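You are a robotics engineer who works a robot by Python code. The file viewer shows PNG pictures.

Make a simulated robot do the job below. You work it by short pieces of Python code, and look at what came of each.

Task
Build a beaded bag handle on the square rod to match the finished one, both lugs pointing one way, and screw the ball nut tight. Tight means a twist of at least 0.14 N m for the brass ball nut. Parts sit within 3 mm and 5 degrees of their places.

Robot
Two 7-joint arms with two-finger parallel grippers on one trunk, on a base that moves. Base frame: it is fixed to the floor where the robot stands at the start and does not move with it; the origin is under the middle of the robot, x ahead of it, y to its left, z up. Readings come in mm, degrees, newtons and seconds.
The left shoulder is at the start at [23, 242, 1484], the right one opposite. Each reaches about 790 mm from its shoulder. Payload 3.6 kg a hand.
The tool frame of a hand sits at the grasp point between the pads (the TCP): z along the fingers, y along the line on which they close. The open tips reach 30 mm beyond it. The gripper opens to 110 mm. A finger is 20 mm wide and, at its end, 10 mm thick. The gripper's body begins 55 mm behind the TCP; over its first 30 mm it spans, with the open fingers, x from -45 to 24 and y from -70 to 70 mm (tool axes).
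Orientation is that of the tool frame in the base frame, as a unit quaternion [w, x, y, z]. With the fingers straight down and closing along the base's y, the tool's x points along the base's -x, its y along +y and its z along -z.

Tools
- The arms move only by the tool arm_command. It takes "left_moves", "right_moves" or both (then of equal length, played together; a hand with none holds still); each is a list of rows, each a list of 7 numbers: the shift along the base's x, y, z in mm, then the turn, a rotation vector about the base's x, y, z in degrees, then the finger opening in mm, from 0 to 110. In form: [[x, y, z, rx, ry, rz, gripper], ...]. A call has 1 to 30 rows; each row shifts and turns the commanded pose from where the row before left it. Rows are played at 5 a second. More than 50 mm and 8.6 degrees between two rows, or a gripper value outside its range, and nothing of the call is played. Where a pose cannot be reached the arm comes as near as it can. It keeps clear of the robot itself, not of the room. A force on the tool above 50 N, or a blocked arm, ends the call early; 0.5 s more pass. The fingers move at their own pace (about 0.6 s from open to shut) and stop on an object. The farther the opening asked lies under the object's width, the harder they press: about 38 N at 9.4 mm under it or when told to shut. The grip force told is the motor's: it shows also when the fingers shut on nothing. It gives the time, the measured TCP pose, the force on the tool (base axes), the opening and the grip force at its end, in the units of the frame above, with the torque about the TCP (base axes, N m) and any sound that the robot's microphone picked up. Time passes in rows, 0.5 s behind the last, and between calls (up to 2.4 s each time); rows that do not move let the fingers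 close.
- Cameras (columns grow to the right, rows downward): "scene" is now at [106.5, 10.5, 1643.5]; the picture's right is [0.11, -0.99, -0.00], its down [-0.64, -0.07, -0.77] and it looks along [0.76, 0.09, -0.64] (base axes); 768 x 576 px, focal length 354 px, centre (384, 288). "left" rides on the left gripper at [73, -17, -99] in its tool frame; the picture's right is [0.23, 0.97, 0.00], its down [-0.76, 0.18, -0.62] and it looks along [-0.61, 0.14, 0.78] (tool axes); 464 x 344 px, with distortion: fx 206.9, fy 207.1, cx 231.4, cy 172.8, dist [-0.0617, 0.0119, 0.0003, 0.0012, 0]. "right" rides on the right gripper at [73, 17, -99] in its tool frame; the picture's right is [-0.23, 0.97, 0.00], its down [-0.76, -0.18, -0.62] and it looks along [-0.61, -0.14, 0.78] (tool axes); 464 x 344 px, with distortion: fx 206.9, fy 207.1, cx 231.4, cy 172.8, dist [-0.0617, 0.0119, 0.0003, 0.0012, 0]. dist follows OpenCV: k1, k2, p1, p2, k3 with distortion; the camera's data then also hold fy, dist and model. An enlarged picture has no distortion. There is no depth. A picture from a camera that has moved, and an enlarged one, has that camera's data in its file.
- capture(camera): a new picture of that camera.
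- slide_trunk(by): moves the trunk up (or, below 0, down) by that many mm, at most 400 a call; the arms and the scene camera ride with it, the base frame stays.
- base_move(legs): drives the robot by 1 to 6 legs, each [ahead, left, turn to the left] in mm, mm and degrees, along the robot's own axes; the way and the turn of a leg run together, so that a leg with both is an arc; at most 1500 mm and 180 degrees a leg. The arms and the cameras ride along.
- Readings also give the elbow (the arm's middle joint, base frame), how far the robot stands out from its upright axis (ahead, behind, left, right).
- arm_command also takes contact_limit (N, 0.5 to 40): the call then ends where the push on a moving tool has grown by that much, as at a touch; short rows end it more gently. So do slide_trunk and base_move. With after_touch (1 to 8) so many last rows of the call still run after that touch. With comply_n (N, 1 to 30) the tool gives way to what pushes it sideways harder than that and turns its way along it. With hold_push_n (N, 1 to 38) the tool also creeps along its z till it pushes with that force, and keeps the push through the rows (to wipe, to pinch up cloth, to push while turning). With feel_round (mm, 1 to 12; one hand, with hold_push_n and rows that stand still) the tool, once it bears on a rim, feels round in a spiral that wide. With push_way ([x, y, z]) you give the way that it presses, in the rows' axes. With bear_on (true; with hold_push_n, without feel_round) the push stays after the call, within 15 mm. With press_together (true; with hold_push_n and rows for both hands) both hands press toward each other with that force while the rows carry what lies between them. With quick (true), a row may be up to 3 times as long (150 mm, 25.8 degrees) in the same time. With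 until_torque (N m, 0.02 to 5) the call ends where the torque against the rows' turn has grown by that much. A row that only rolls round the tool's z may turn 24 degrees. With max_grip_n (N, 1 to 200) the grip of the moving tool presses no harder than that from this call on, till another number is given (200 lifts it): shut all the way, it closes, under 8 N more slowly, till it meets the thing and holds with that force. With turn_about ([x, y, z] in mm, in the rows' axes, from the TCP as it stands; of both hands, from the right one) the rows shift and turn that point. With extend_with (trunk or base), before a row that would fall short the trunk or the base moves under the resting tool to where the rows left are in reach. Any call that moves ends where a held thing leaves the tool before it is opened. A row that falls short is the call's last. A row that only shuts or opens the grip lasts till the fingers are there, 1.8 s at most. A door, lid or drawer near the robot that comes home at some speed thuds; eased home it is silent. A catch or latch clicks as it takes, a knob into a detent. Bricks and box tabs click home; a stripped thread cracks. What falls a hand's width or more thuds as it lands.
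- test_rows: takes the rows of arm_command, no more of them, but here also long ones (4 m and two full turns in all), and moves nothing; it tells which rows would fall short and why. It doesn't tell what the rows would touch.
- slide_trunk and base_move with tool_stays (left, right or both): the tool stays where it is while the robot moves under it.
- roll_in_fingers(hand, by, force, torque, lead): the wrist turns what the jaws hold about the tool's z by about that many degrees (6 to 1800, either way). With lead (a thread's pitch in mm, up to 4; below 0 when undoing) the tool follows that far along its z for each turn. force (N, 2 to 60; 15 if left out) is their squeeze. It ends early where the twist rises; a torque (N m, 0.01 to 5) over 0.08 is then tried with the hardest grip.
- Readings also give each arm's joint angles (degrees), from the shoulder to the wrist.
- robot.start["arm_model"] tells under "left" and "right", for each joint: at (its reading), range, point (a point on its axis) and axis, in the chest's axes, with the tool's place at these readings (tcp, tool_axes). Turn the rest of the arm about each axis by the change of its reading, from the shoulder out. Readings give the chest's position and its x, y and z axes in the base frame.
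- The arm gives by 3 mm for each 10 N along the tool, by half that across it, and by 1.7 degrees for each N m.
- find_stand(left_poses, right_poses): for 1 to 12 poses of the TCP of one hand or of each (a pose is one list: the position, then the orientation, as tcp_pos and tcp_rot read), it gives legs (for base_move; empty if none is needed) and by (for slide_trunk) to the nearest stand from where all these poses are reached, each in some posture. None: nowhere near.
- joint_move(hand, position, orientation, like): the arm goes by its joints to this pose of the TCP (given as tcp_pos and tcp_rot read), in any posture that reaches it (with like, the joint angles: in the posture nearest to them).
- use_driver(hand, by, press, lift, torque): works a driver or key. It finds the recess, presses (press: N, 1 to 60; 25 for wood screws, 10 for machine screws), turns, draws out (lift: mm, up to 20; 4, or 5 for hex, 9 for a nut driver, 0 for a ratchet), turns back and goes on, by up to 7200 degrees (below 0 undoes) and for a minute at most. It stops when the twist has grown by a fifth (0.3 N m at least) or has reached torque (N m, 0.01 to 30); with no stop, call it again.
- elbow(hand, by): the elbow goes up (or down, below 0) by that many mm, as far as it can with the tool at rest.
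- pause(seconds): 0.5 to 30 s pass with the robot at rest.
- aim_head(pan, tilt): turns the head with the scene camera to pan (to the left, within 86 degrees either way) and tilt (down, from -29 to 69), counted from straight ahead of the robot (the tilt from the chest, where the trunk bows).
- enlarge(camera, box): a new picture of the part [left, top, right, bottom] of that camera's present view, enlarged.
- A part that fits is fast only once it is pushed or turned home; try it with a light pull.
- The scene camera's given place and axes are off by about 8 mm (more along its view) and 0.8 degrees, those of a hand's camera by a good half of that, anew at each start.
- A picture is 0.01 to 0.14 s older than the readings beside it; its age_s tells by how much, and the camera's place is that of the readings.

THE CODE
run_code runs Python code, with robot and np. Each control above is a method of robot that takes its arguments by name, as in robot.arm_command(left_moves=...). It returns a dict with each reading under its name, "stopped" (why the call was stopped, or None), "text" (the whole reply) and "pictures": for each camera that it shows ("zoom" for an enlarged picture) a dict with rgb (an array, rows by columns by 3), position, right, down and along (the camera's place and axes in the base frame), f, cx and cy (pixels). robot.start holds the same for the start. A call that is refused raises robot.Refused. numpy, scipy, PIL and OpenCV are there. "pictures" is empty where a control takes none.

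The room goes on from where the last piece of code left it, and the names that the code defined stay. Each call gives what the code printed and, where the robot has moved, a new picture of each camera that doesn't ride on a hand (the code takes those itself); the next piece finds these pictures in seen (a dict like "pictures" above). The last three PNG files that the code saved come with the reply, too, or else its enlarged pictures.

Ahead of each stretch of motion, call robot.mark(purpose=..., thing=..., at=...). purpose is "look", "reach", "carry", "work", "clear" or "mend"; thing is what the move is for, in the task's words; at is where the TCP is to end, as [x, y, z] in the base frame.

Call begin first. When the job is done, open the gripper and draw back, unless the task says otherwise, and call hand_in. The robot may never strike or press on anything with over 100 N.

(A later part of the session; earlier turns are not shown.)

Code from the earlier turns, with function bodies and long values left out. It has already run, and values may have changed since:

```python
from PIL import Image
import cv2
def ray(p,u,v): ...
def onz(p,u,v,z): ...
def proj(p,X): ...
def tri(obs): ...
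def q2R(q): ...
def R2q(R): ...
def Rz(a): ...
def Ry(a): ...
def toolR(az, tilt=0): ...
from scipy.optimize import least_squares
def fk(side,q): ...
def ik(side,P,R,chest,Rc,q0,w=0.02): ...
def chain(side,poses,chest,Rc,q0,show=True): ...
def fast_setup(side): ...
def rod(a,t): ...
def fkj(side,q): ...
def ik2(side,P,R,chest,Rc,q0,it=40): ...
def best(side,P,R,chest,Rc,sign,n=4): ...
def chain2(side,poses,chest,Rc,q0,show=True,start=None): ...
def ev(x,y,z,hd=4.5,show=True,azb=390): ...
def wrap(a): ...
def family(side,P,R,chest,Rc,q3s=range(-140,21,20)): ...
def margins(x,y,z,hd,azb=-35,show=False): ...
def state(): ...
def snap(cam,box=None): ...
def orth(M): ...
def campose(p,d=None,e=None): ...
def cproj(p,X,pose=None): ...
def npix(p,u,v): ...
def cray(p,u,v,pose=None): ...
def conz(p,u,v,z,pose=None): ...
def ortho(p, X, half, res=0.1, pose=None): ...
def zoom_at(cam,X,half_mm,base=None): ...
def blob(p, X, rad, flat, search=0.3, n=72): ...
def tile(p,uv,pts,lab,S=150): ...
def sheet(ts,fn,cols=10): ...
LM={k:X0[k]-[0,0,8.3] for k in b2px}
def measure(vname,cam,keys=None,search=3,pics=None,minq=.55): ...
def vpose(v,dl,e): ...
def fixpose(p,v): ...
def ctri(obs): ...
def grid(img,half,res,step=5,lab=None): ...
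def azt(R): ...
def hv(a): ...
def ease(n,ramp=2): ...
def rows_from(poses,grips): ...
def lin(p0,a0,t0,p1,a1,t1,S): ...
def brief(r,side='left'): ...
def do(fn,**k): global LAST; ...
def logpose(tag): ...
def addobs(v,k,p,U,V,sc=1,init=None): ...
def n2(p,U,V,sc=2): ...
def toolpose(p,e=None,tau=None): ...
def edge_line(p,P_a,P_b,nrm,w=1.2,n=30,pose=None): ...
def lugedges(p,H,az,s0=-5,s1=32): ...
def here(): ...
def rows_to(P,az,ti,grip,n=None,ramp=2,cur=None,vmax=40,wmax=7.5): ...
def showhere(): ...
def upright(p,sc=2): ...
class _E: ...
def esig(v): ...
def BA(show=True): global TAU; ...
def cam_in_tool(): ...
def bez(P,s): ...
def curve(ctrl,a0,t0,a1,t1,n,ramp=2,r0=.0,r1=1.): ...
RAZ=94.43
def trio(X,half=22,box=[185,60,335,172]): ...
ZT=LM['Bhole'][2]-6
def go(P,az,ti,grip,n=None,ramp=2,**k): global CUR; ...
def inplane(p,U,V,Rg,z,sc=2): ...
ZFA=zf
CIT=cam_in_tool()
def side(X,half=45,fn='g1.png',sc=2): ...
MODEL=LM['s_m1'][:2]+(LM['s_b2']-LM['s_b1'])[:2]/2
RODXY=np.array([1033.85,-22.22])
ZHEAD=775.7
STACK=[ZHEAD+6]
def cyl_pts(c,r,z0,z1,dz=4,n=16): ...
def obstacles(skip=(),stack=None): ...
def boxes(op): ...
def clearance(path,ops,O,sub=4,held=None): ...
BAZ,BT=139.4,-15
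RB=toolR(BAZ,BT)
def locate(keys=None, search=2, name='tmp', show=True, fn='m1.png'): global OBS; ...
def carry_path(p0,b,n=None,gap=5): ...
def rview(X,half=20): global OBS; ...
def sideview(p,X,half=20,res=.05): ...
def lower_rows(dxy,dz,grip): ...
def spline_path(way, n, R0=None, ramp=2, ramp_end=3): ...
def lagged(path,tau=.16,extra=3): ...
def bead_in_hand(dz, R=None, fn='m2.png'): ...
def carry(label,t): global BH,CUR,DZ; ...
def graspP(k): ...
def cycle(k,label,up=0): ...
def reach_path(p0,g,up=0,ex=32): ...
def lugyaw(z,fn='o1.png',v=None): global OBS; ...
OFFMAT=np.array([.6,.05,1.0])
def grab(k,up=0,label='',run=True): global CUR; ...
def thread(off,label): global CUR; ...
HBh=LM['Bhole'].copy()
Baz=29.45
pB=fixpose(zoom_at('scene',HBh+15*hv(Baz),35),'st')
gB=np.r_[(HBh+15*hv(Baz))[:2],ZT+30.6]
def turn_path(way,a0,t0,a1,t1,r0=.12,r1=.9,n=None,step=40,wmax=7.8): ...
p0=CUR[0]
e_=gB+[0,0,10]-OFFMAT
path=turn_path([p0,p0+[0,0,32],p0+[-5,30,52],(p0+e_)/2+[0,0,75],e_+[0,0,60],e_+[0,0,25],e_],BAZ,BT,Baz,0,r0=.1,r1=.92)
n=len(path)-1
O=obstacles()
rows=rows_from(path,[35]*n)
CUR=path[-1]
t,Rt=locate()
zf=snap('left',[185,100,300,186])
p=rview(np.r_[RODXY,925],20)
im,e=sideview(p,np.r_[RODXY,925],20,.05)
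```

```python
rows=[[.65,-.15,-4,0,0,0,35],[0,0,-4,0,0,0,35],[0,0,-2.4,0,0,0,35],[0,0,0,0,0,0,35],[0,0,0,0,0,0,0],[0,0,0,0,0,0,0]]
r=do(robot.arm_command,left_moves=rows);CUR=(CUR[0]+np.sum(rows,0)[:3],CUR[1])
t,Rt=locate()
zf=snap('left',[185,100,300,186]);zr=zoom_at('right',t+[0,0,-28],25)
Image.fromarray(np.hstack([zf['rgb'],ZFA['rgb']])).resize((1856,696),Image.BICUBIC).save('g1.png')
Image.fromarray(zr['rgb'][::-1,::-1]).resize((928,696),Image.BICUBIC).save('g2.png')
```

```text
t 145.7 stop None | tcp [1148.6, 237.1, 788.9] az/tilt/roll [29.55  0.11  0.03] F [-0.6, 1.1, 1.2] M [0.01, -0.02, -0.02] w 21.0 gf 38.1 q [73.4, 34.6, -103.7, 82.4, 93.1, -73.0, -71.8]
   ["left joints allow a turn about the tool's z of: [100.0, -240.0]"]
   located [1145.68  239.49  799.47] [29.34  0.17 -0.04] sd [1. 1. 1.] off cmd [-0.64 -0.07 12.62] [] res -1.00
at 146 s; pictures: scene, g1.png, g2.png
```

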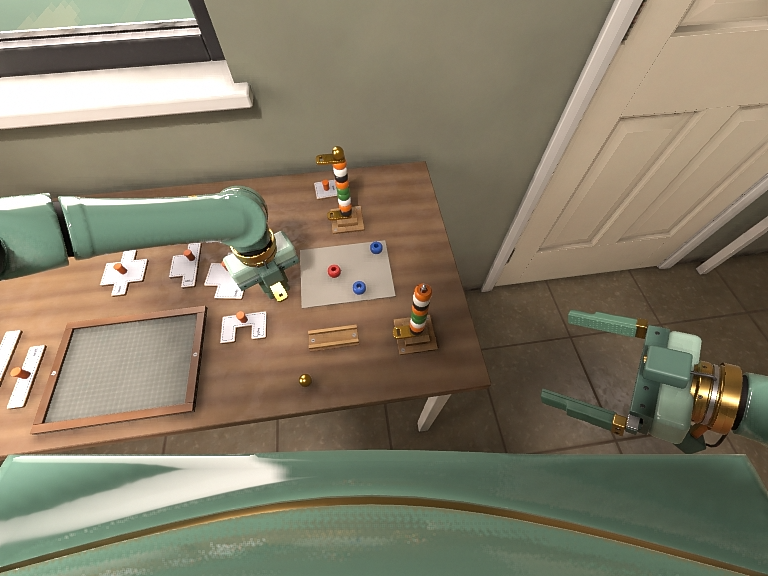

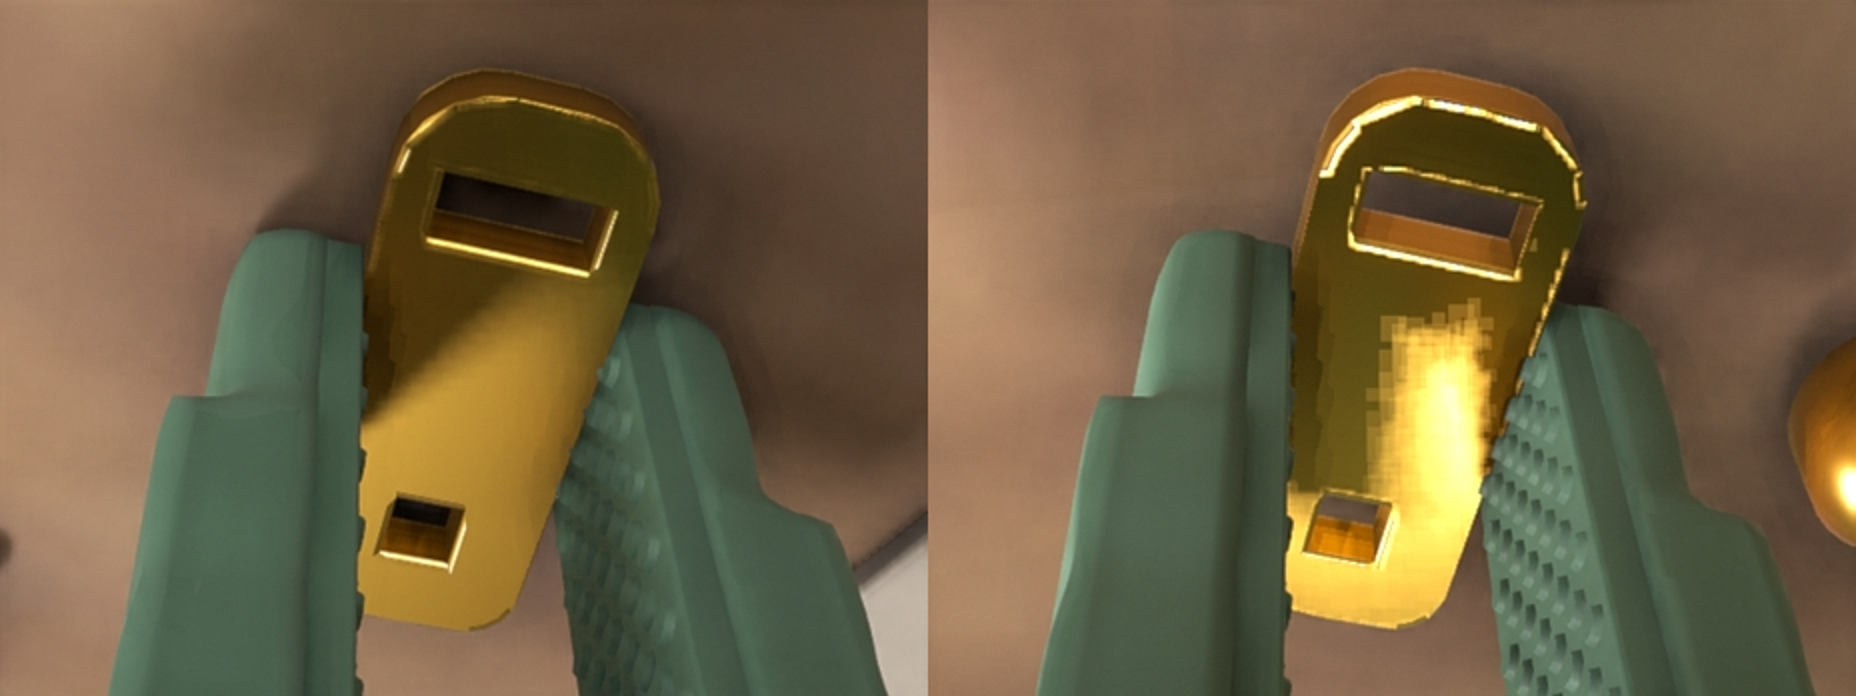

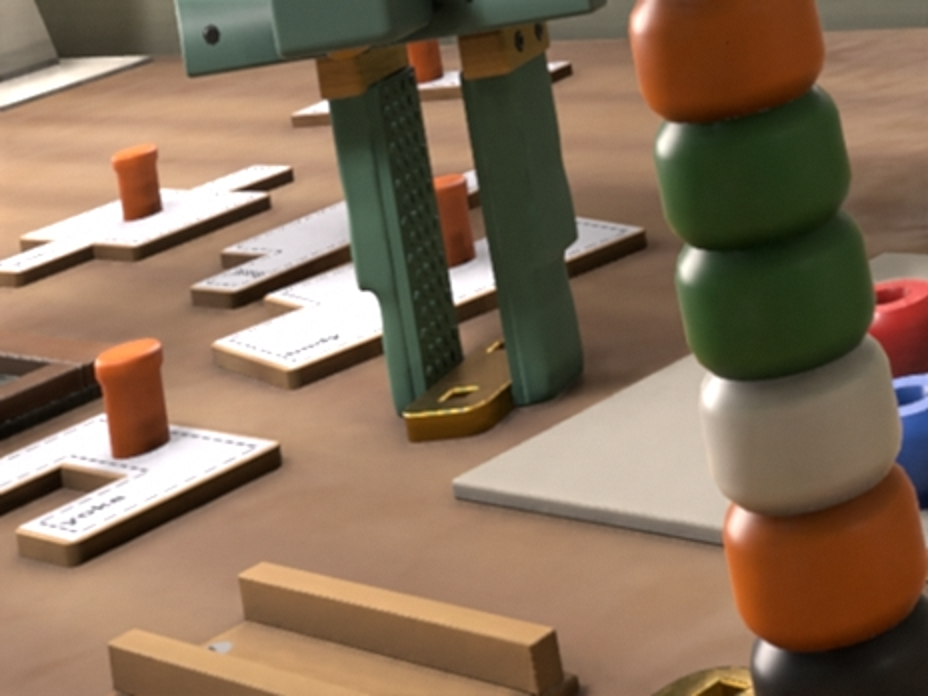

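```python
Rg=toolR(0,0);HT=Rg.T@inplane(zf,422,533,Rg,-24.7);print(HT)
p0=CUR[0];R1=toolR(RAZ,0);p1=np.r_[RODXY,940+11]-R1@HT-np.array([.3,0,1.5]);d=(p0-p1)*[1,1,0];D=np.linalg.norm(d);d/=D
path=turn_path([p0,p0+[0,0,35],p0+[0,0,115]-d*D*.08,p1+d*D*.42+[0,0,22],p1+d*8+[0,0,24],p1],Baz,0,RAZ,0,r0=.06,r1=.88,step=34);n=len(path)-1
LB=((-26,29),(-11,11),(24.5,31));O=obstacles()
print(clearance(path[:-2],21,O,held=LB),clearance(lagged(path)[:-10],21,O,sub=2,held=LB),n)
rows=rows_from(path,[0]*n);print(np.linalg.norm(np.array(rows)[:,3:6],axis=1).max(),robot.test_rows(left_moves=rows)['text'])
robot.mark(purpose='carry',thing='second lug',at=(p1-[0,0,18]).tolist())
r=do(robot.arm_command,left_moves=rows);CUR=path[-1]
t,Rt=locate()
zf,zr,zs=trio(LM['tip']+[0,8,6])
p=rview(np.r_[RODXY,940],25);im,e=sideview(p,np.r_[RODXY,940],25,.05);Image.fromarray(grid(im,25,.05)).save('g1.png')
print('hole - rod',t+Rt@HT-np.r_[RODXY,940])
```

```text
[-15.08  -0.06  24.7 ]
{'rod': (15.3, 14, 9)} {'rod': (20.9, 28, 9)} 16
5.976589419197738 every row is in reach
t 149.4 stop None | tcp [1035.2, -8.9, 978.2] az/tilt/roll [94.3   0.08 -0.08] F [0.2, 0.1, 0.2] M [0.02, -0.01, 0.01] w 21.0 gf 38.1 q [103.4, 2.6, -109.4, 98.9, 118.5, -83.3, 36.5]
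   ["left joints allow a turn about the tool's z of: [240.0, -180.0]"]
   located [1032.88   -7.74  975.49] [94.26  0.09  0.06] sd [0.3  0.34 0.29] off cmd [ 0.43 -0.56  1.29] ['b1', 'r', 'b2', 's_b1'] res 0.04
hole - rod [ 0.11 -0.52 10.77]
at 149 s; pictures: scene, g3.png, g2.png, g1.png
```

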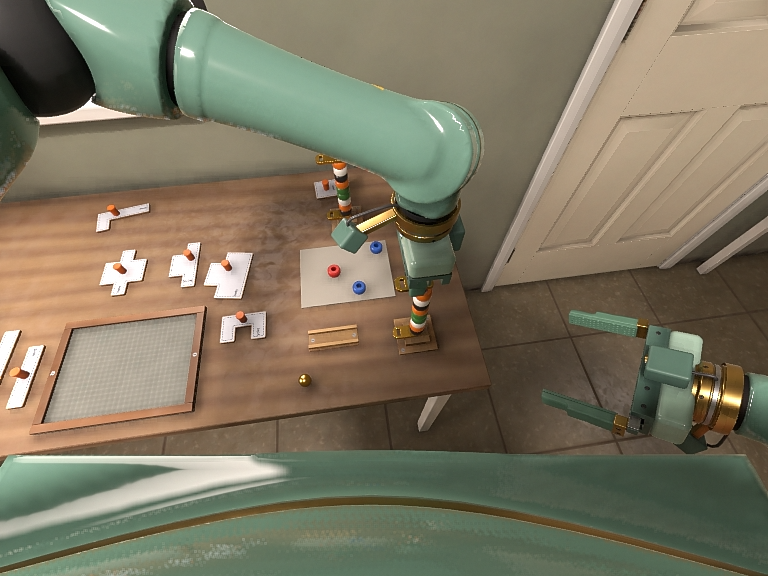

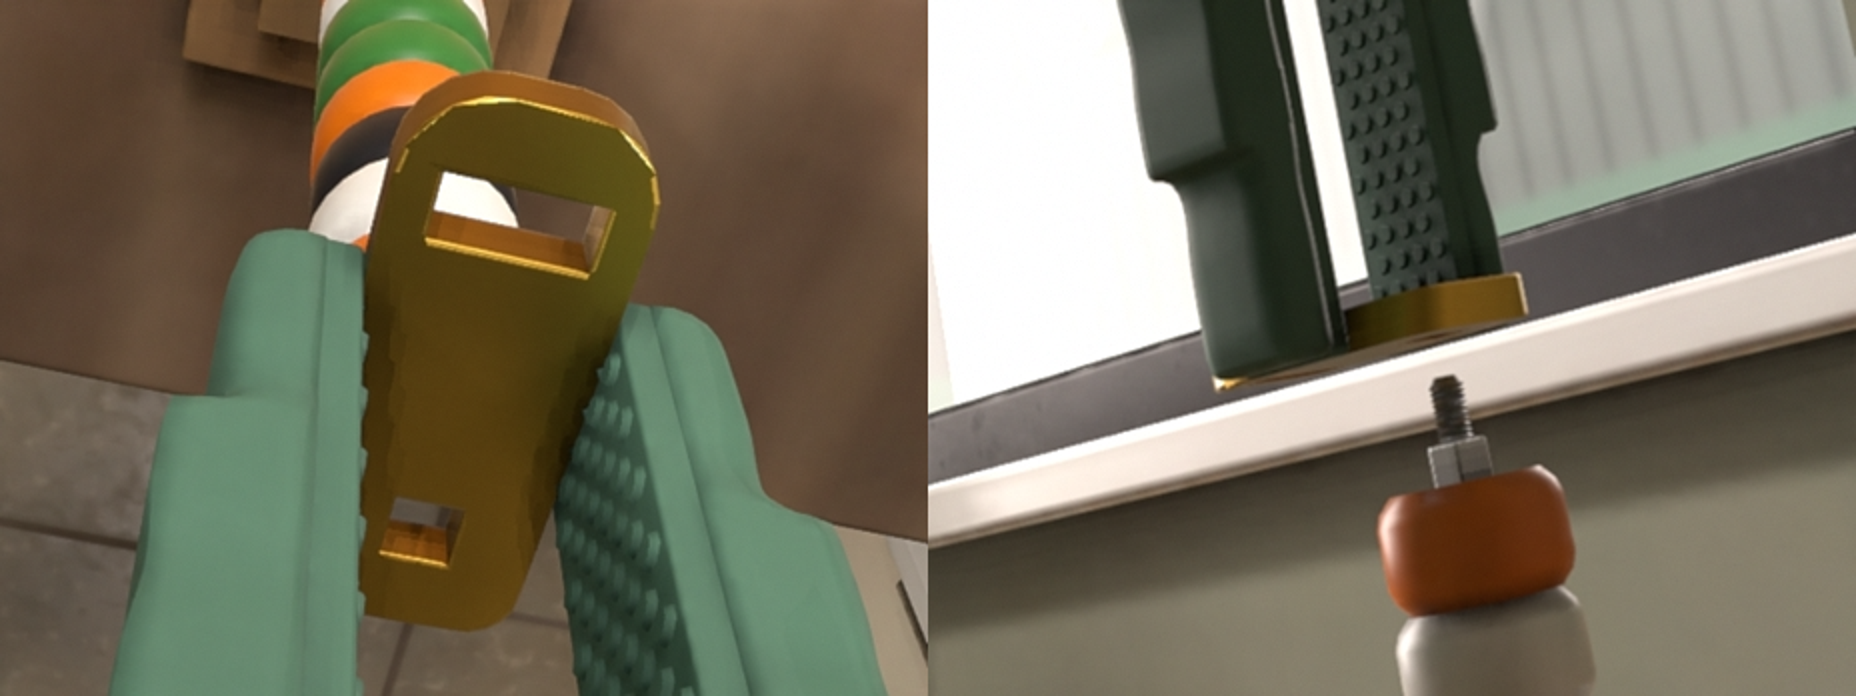

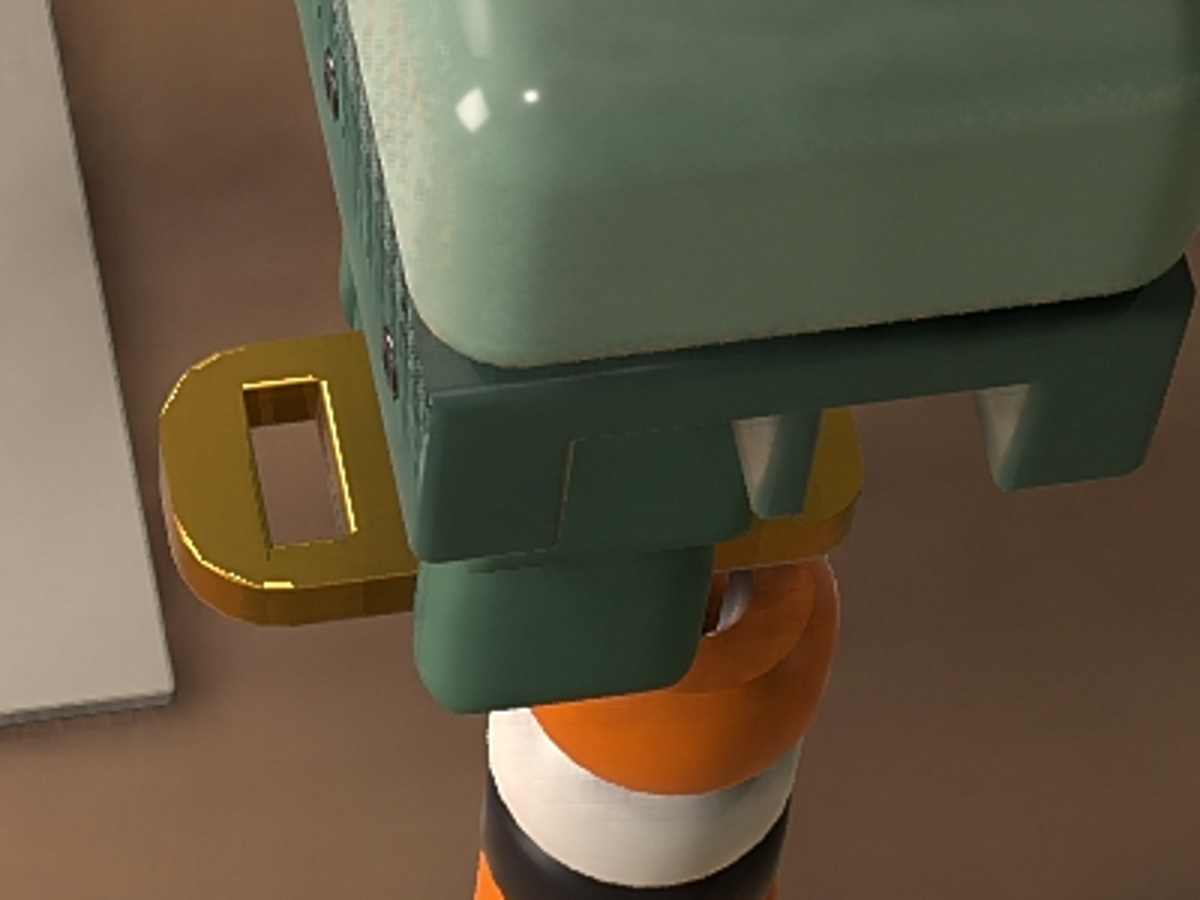

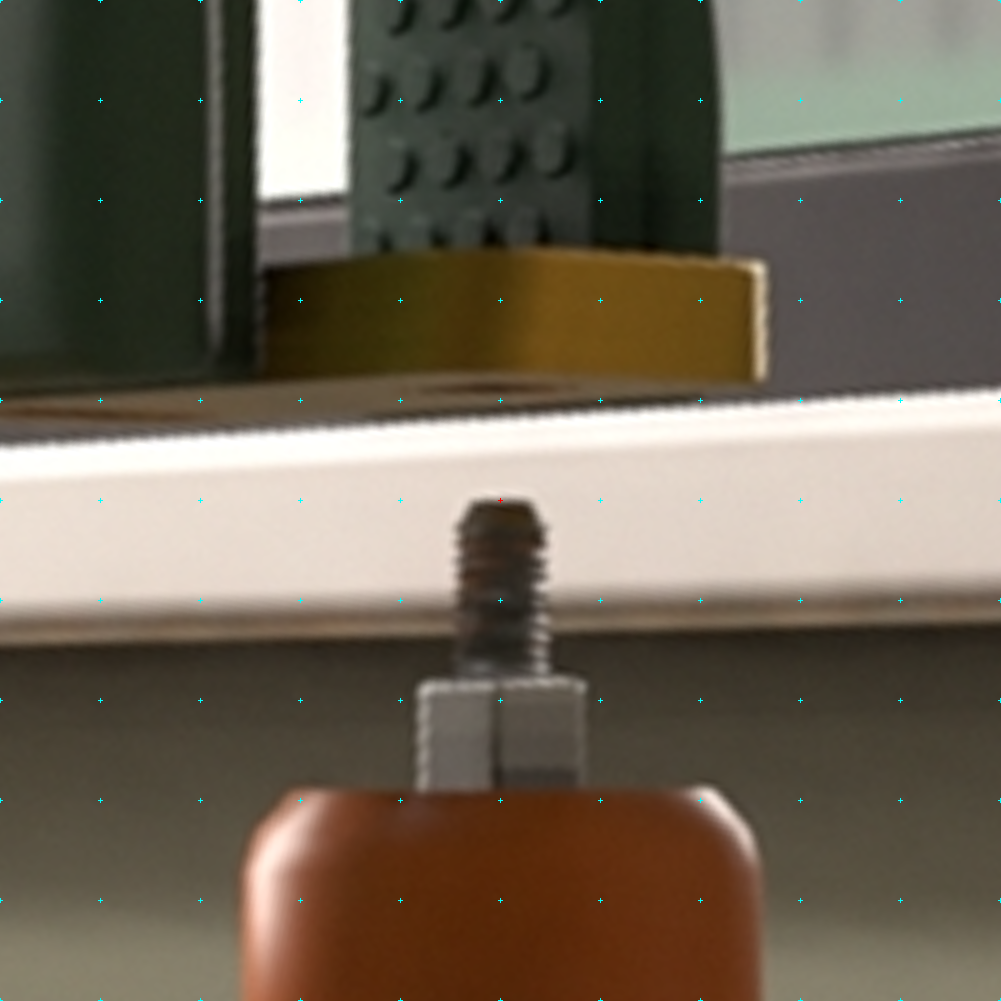

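```python
rows=[[0,.15,-3,0,0,.1,0]]+[[0,0,-d,0,0,0,0] for d in (3,3,3,2,2,2,1.2,.6)]
r=do(robot.arm_command,left_moves=rows,contact_limit=3)
CUR=(CUR[0]+np.sum(rows,0)[:3],CUR[1])
p=rview(np.r_[RODXY,930],25);im,e=sideview(p,np.r_[RODXY,930],25,.05);Image.fromarray(grid(im,25,.05)).save('g1.png')
Image.fromarray(snap('left',[185,100,300,186])['rgb']).resize((928,696),Image.BICUBIC).save('g2.png')
```

```text
t 151.7 stop None | tcp [1034.3, -9.3, 957.9] az/tilt/roll [94.3   0.08 -0.08] F [0.2, -0.1, 0.8] M [-0.02, 0.01, 0.0] w 21.0 gf 38.2 q [100.9, 2.0, -110.6, 97.7, 115.6, -82.0, 36.1]
   ["left joints allow a turn about the tool's z of: [220.0, -180.0]"]
at 152 s; pictures: scene, g1.png, g2.png
```

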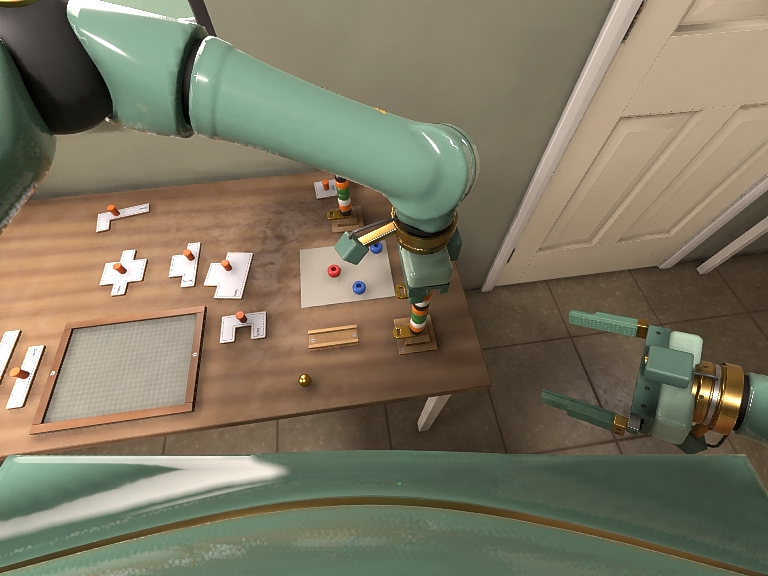

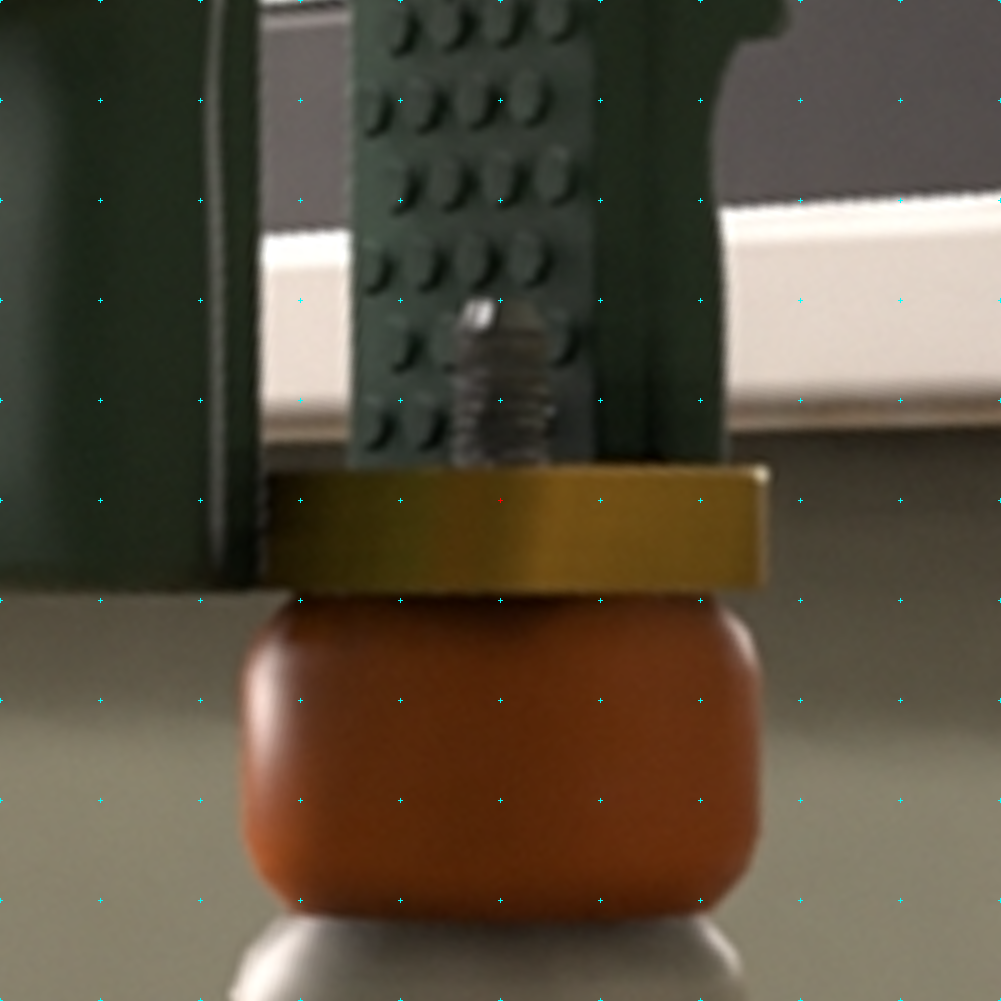

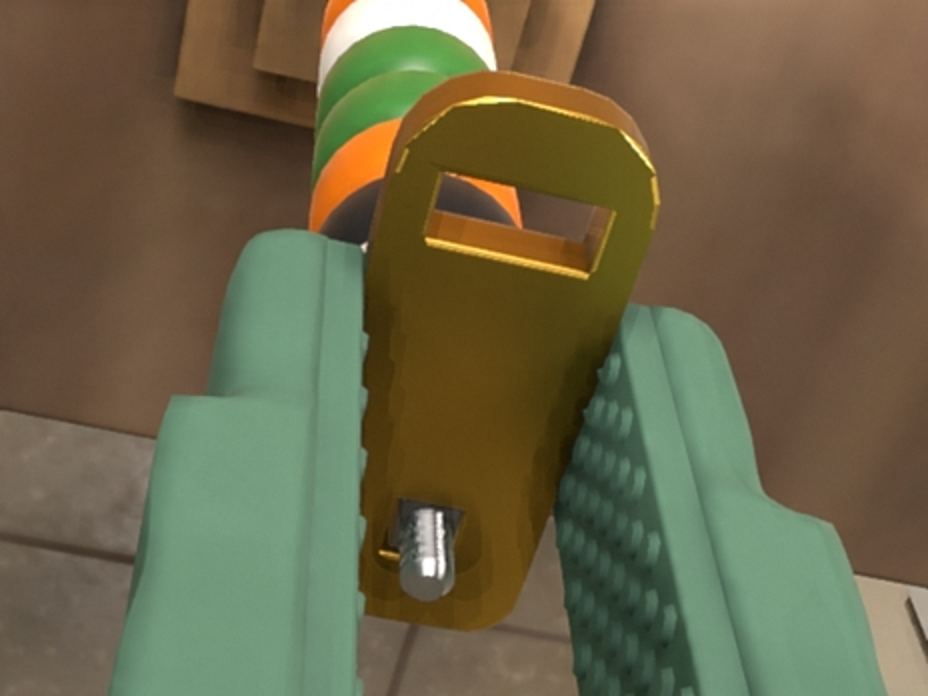

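```python
robot.mark(purpose='clear',thing='second lug',at=CUR[0].tolist())
r=do(robot.arm_command,left_moves=[[0,0,0,0,0,0,34]])
p=rview(np.r_[RODXY,930],25);im,e=sideview(p,np.r_[RODXY,930],25,.05)
Xn=np.r_[LM['nut'][:2],ZT+10];pn=rview(Xn,20);im2,e2=sideview(pn,Xn,25,.05);print(e2,campose(pn)[1],Xn)
Image.fromarray(np.hstack([grid(im,25,.05),grid(im2,25,.05)])).save('g1.png')
Xm=np.r_[MODEL,940];pm=rview(Xm,25);im3,e3=sideview(pm,Xm,25,.05)
p=lugyaw(ZHEAD+6);ps=fixpose(zoom_at('scene',Xn,20),'st')
Image.fromarray(np.hstack([grid(im3,25,.05),grid(ortho(ps,Xn,25,.05),25,.05)])).save('g2.png')
Image.fromarray(snap('left',[185,100,300,186])['rgb']).resize((928,696),Image.BICUBIC).save('g3.png')
```

```text
t 152.2 stop None | tcp [1033.8, -9.4, 957.5] az/tilt/roll [94.78  0.16  0.01] F [0.1, -0.7, 0.0] M [0.01, 0.02, 0.01] w 33.6 gf 0.0 q [100.9, 2.2, -110.7, 97.8, 115.5, -81.8, 36.5]
   ["left joints allow a turn about the tool's z of: [220.0, -180.0]"]
[ 0.96 -0.28  0.  ] [ 821.76 -297.56  926.54] [960.4  176.38 767.65]
lug edges (offset, angle, share) [[-0.1, -0.35, 1.0], [-0.11, 0.01, 0.9]]
at 152 s; pictures: scene, o1.png, g3.png
```

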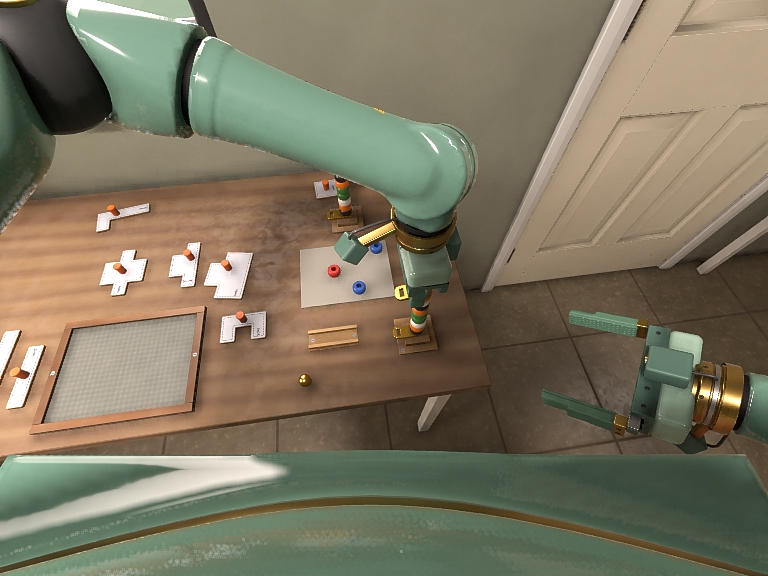

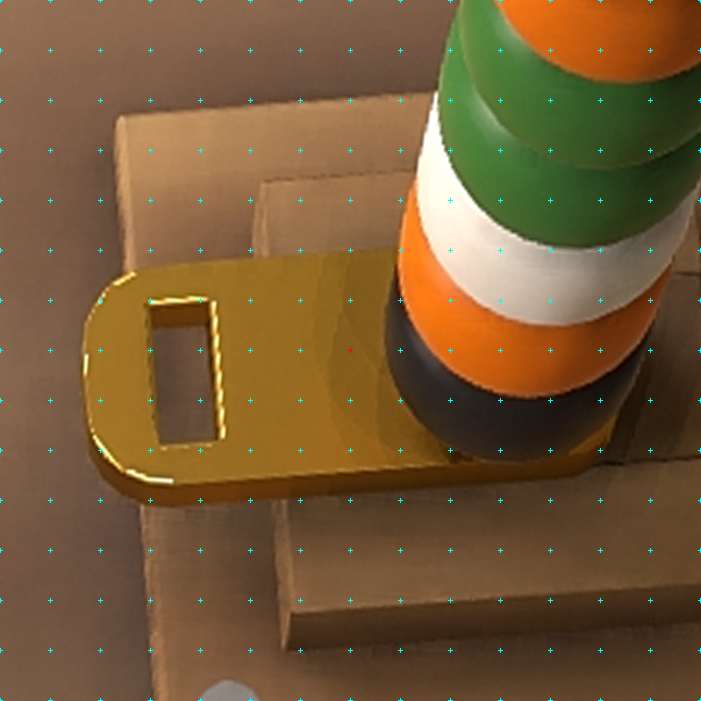

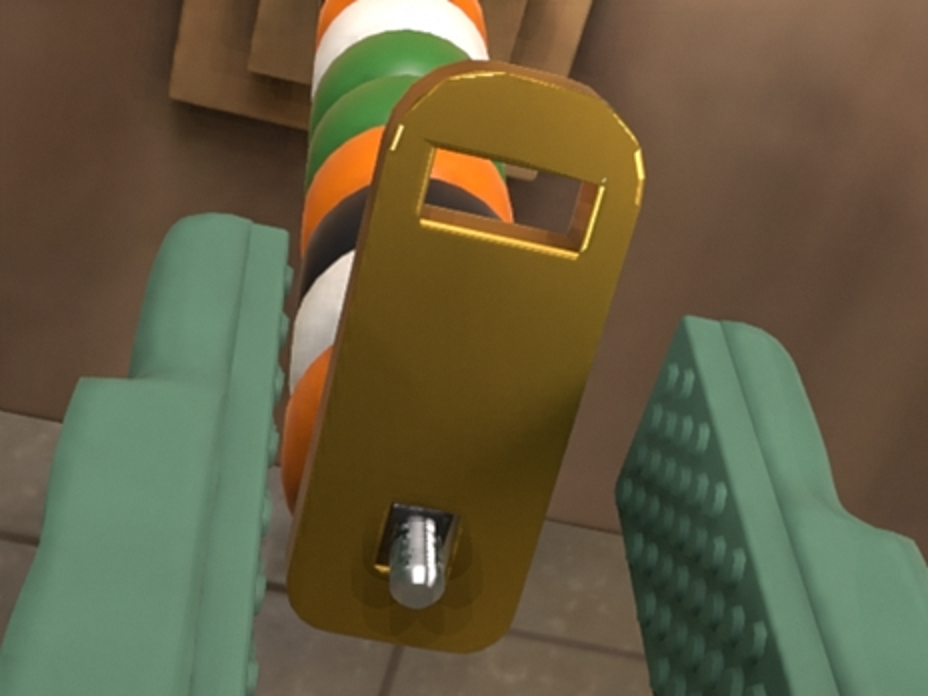

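View /workdir/runs/start0/g1.png

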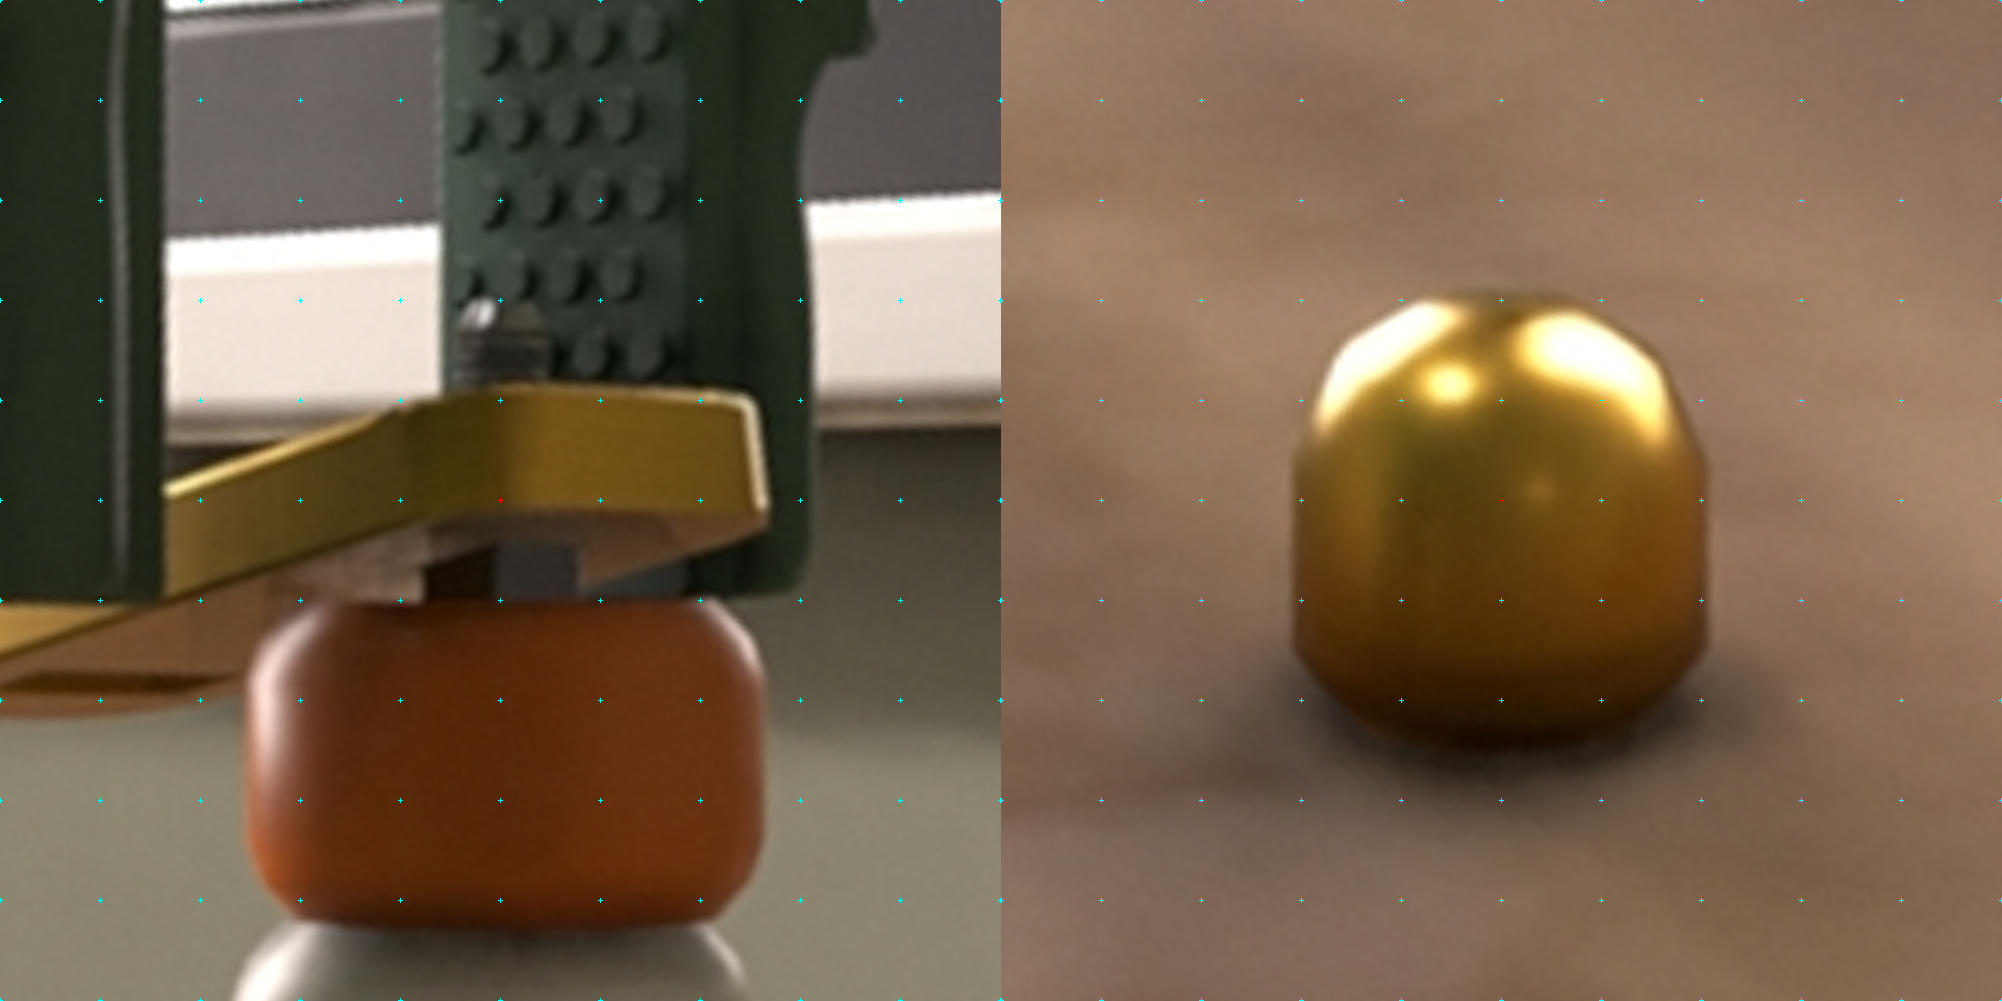

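View /workdir/runs/start0/g2.png

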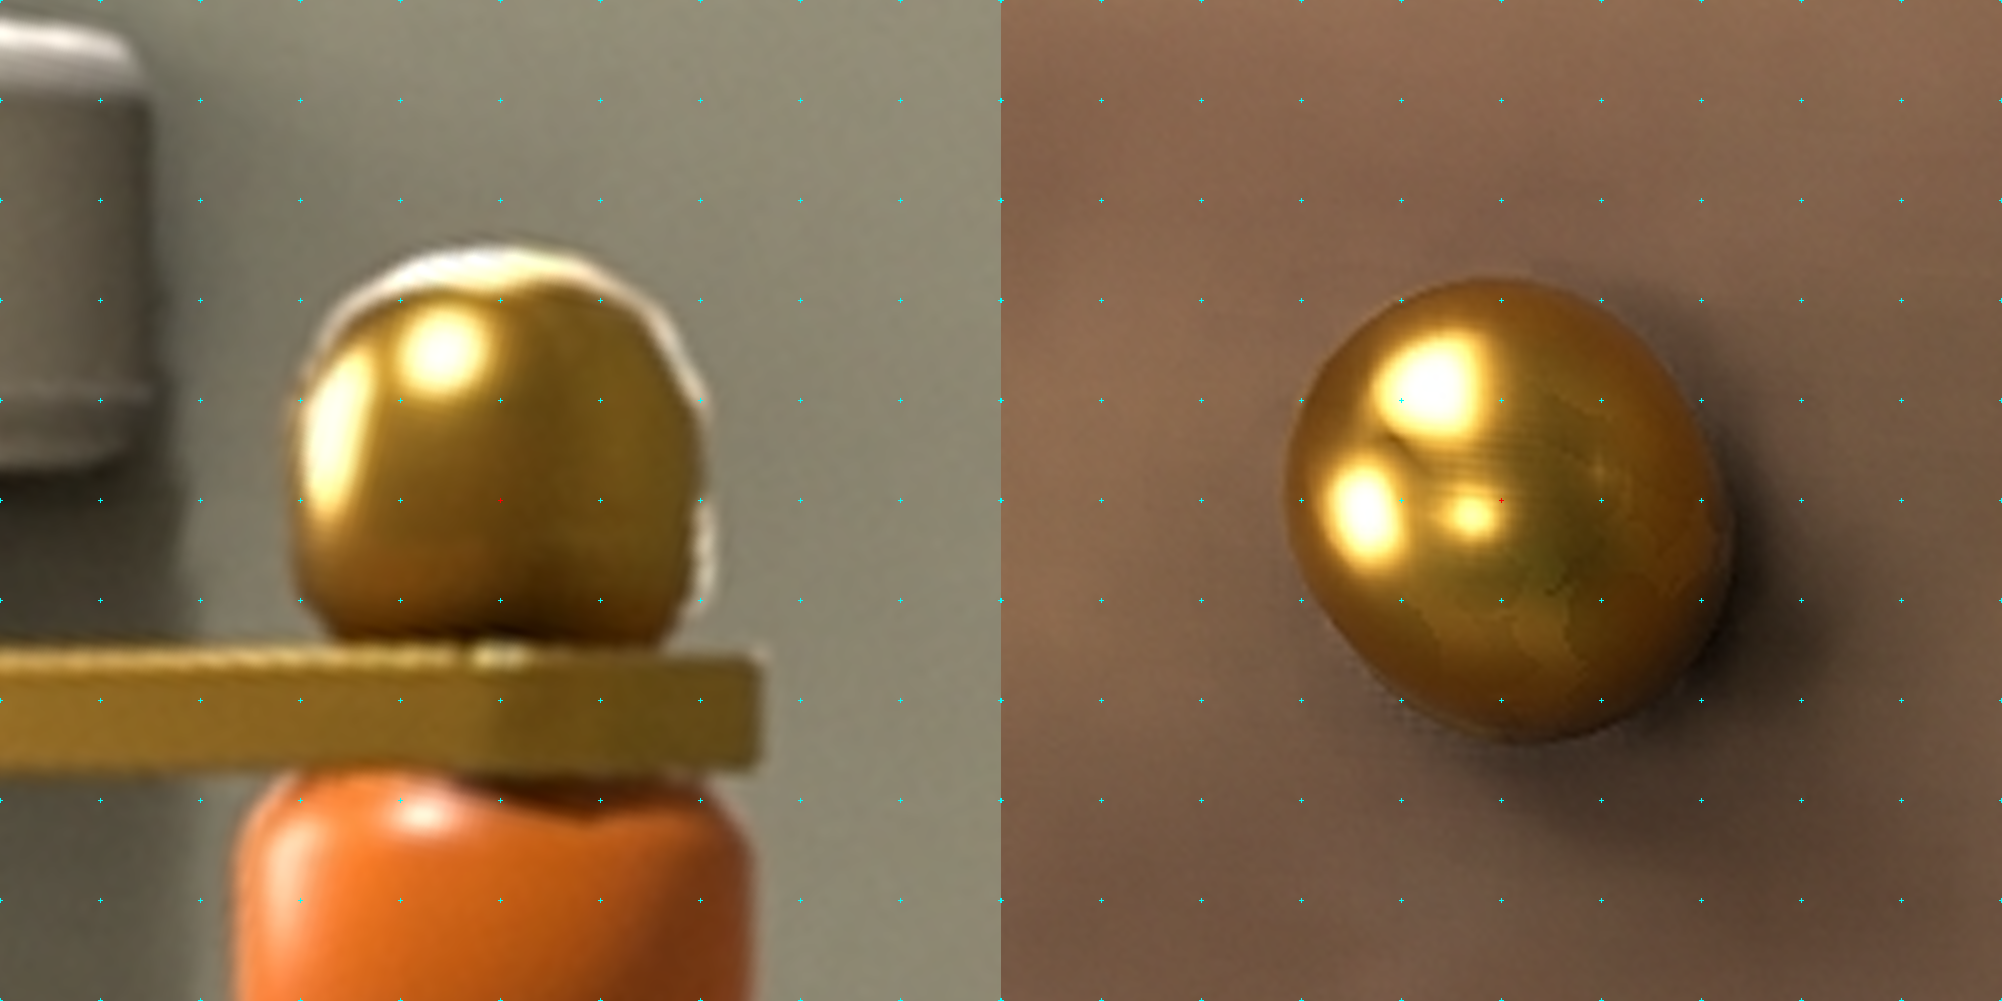

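```python
def lugpts(z0,sl):
    return np.array([np.r_[RODXY,z0+dz+sl*s]+s*hv(RAZ)+w*hv(RAZ+90) for s in np.linspace(-11,43,14) for w in np.linspace(-11,11,6) for dz in(0,6)])
NAZ=200;NUT=np.array([960.4,176.4,ZT]);NZ=33.0   # nut bottom lies 3 mm beyond the fingertips
gN=NUT+[0,0,NZ];OFFN=np.array([.3,0,1.2])
p0=CUR[0];e_=gN+[0,0,10]-OFFN
path=turn_path([p0,p0+[0,0,22],p0+[-4,14,40],(p0+e_)/2+[0,0,80],e_+[0,0,65],e_+[0,0,28],e_],RAZ,0,NAZ,0,r0=.1,r1=.9);n=len(path)-1
O=obstacles();O['lug']=lugpts(927.3,-.21);tp=[(p+[.3,-.3,1.3],R) for p,R in path]
print(clearance(tp,34,O),clearance(lagged(tp),34,O,sub=2),n)
rows=rows_from(path,[34]*n);print(np.linalg.norm(np.array(rows)[:,3:6],axis=1).max(),robot.test_rows(left_moves=rows)['text'])
robot.mark(purpose='reach',thing='ball nut',at=gN.tolist())
r=do(robot.arm_command,left_moves=rows);CUR=path[-1]
t,Rt=locate()
zf=snap('left',[185,100,300,186]);Image.fromarray(zf['rgb']).resize((928,696),Image.BICUBIC).save('g1.png')
print('predicted nut px',cproj(zf,NUT+[0,0,9],(Rt@CIT[0],t+Rt@CIT[1]))*2+.5)
p=rview(np.r_[RODXY,930],25);im,e=sideview(p,np.r_[RODXY,930],25,.05);pn=rview(NUT+[0,0,15],25);im2,e2=sideview(pn,NUT+[0,0,15],25,.05)
Image.fromarray(np.hstack([grid(im,25,.05),grid(im2,25,.05)])).save('g2.png')
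```

```text
{'stack': (5.0, 1, 0), 'nut': (5.4, 19, 0), 'lug': (6.0, 1, 1), 'rod': (13.6, 1, 1)} {'stack': (4.8, 1, 0), 'nut': (5.2, 38, 0), 'lug': (5.9, 3, 0), 'rod': (13.6, 1, 1)} 20
7.6459882926650735 every row is in reach
t 156.5 stop None | tcp [961.9, 174.3, 802.7] az/tilt/roll [-159.85   -0.13    0.09] F [0.9, -0.5, -0.7] M [0.0, -0.02, 0.03] w 33.6 gf 0.1 q [78.4, 31.4, -122.5, 119.1, 74.2, -75.8, 146.4]
   ["left joints allow a turn about the tool's z of: [330.0, -30.0]"]
   located [960.99 175.72 800.8 ] [-159.98   -0.37    0.16] sd [1.19 0.36 1.17] off cmd [ 0.89 -0.68  1.35] ['s_ch2'] res 0.01
predicted nut px [469.62 341.72]
at 157 s; pictures: scene, m1.png, g1.png
```

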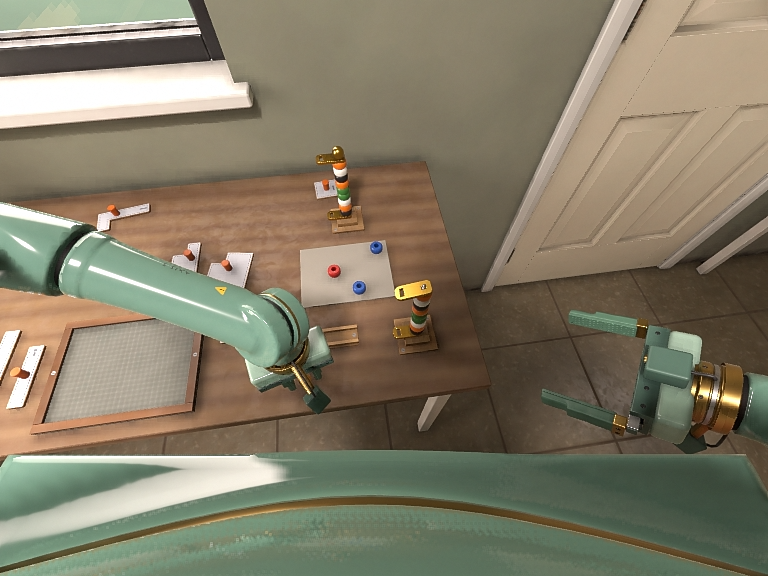

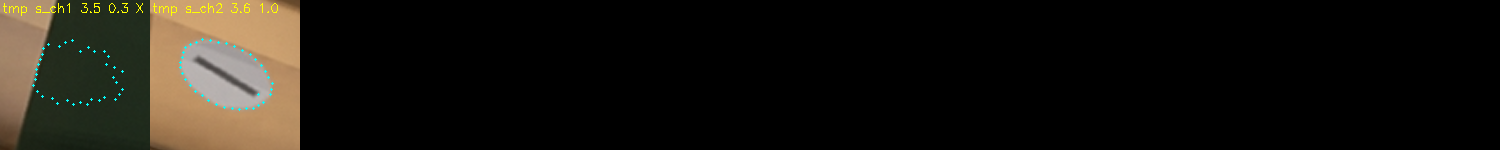

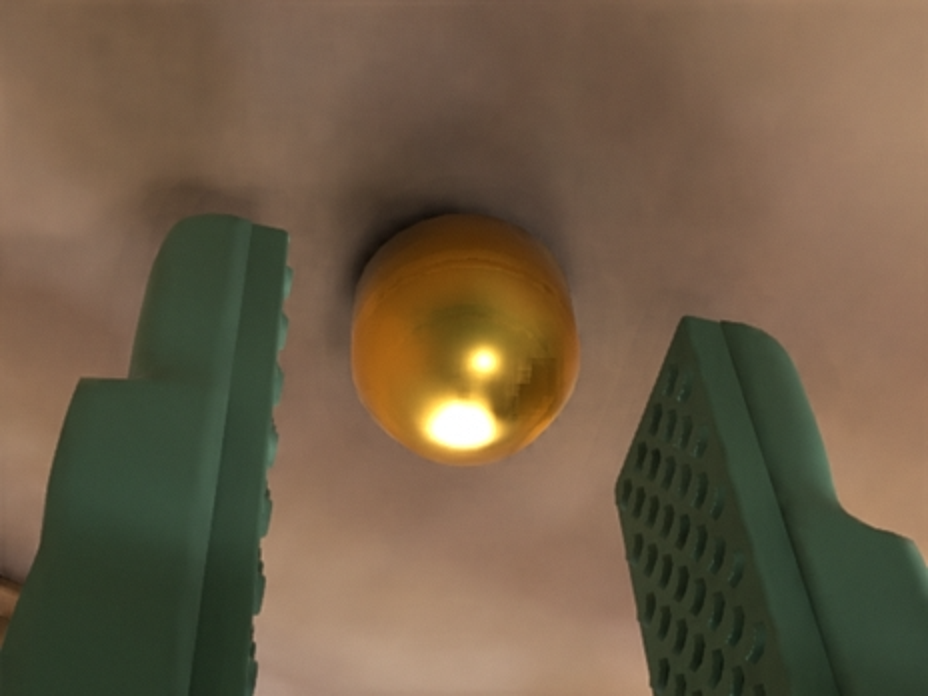

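```python
PROF=np.array([(8.1,0),(10.4,2.7),(10.4,12),(8.0,17),(4,19.6),(0,20.3)])
def nut_outline(p,B,pose,up=np.array([0,0,1.])):
    th=np.linspace(0,2*np.pi,72,endpoint=False);W=np.array([B+[r*np.cos(a),r*np.sin(a),z] for r,z in PROF for a in th])
    uv=cproj(p,W,pose).astype(np.float32);return cv2.convexHull(uv)[:,0]
def nut_fit(p,B0,pose,free=(0,1),sector=None):
    img=cv2.GaussianBlur(cv2.cvtColor(p['rgb'],cv2.COLOR_RGB2LAB).astype(np.float32),(0,0),.8)[...,2]
    H=nut_outline(p,B0,pose);c=H.mean(0);ang=np.linspace(0,2*np.pi,90,endpoint=False)
    if sector is not None: ang=ang[[sector(np.degrees(a)) for a in ang]]
    def radii(H):
        d=H-c;a=np.arctan2(d[:,1],d[:,0]);o=np.argsort(a);Hs=d[o];Hs=np.vstack([Hs,Hs[:1]]);D=np.vstack([np.linspace(Hs[i],Hs[i+1],8,endpoint=False) for i in range(len(Hs)-1)])
        return np.interp(ang,np.arctan2(D[:,1],D[:,0]),np.hypot(*D.T),period=2*np.pi)
    r0=radii(H);off=np.arange(-8,8.01,.25);U=np.c_[np.cos(ang),np.sin(ang)];uv=(c+U[:,None]*(r0[:,None]+off)[...,None]).astype(np.float32)
    S=cv2.remap(img,uv[...,0],uv[...,1],cv2.INTER_LINEAR);g=S[:,:-4]-S[:,4:];re=r0+off[2:-2][g.argmax(1)]
    def f(x):
        B=B0.copy();B[list(free)]+=x[:-1];return radii(nut_outline(p,B,pose))+x[-1]-re
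    s=least_squares(f,np.zeros(len(free)+1)+1e-3,loss='cauchy',f_scale=.6,diff_step=None,x_scale=1,jac=lambda x:np.array([(f(x+np.eye(len(x))[i]*.05)-f(x-np.eye(len(x))[i]*.05))/.1 for i in range(len(x))]).T)
    B=B0.copy();B[list(free)]+=s.x[:-1];im=cv2.resize(p['rgb'],None,fx=2,fy=2,interpolation=cv2.INTER_CUBIC)
    cv2.polylines(im,[np.round(nut_outline(p,B,pose)*2+.5).astype(np.int32)],True,(0,255,255),1)
    print('   nut fit',B,'radius px',round(s.x[-1],2),'inliers',(np.abs(s.fun)<.7).mean().round(2));return B,im
pose=(Rt@CIT[0],Rt@CIT[1])
B,im=nut_fit(zf,NUT-t,pose);print('nut base rel. TCP',B,'in tool',Rt.T@B)
# fingertip corners drawn on the side view, to check the height
im2,e2=sideview(pn,NUT+[0,0,15],25,.05);Rr_,or_=campose(pn)
im3=cv2.resize(pn['rgb'],None,fx=2,fy=2,interpolation=cv2.INTER_CUBIC)
for sx in(1,-1):
    for sy in(1,-1): cv2.circle(im3,tuple(np.round(cproj(pn,t+Rt@[sx*9.7,sy*17.7,30])*2+.5).astype(int).tolist()),3,(255,0,0),1)
cv2.polylines(im3,[np.round(nut_outline(pn,NUT,None)*2+.5).astype(np.int32)],True,(0,255,255),1)
Image.fromarray(np.hstack([im,im3[::-1,::-1]])).save('g1.png')
```

```text
nut fit [  0.08   0.53 -43.15] radius px -0.52 inliers 0.86
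nut base rel. TCP [  0.08   0.53 -43.15] in tool [ 0.02  0.35 43.15]
at 157 s; pictures: g1.png
```

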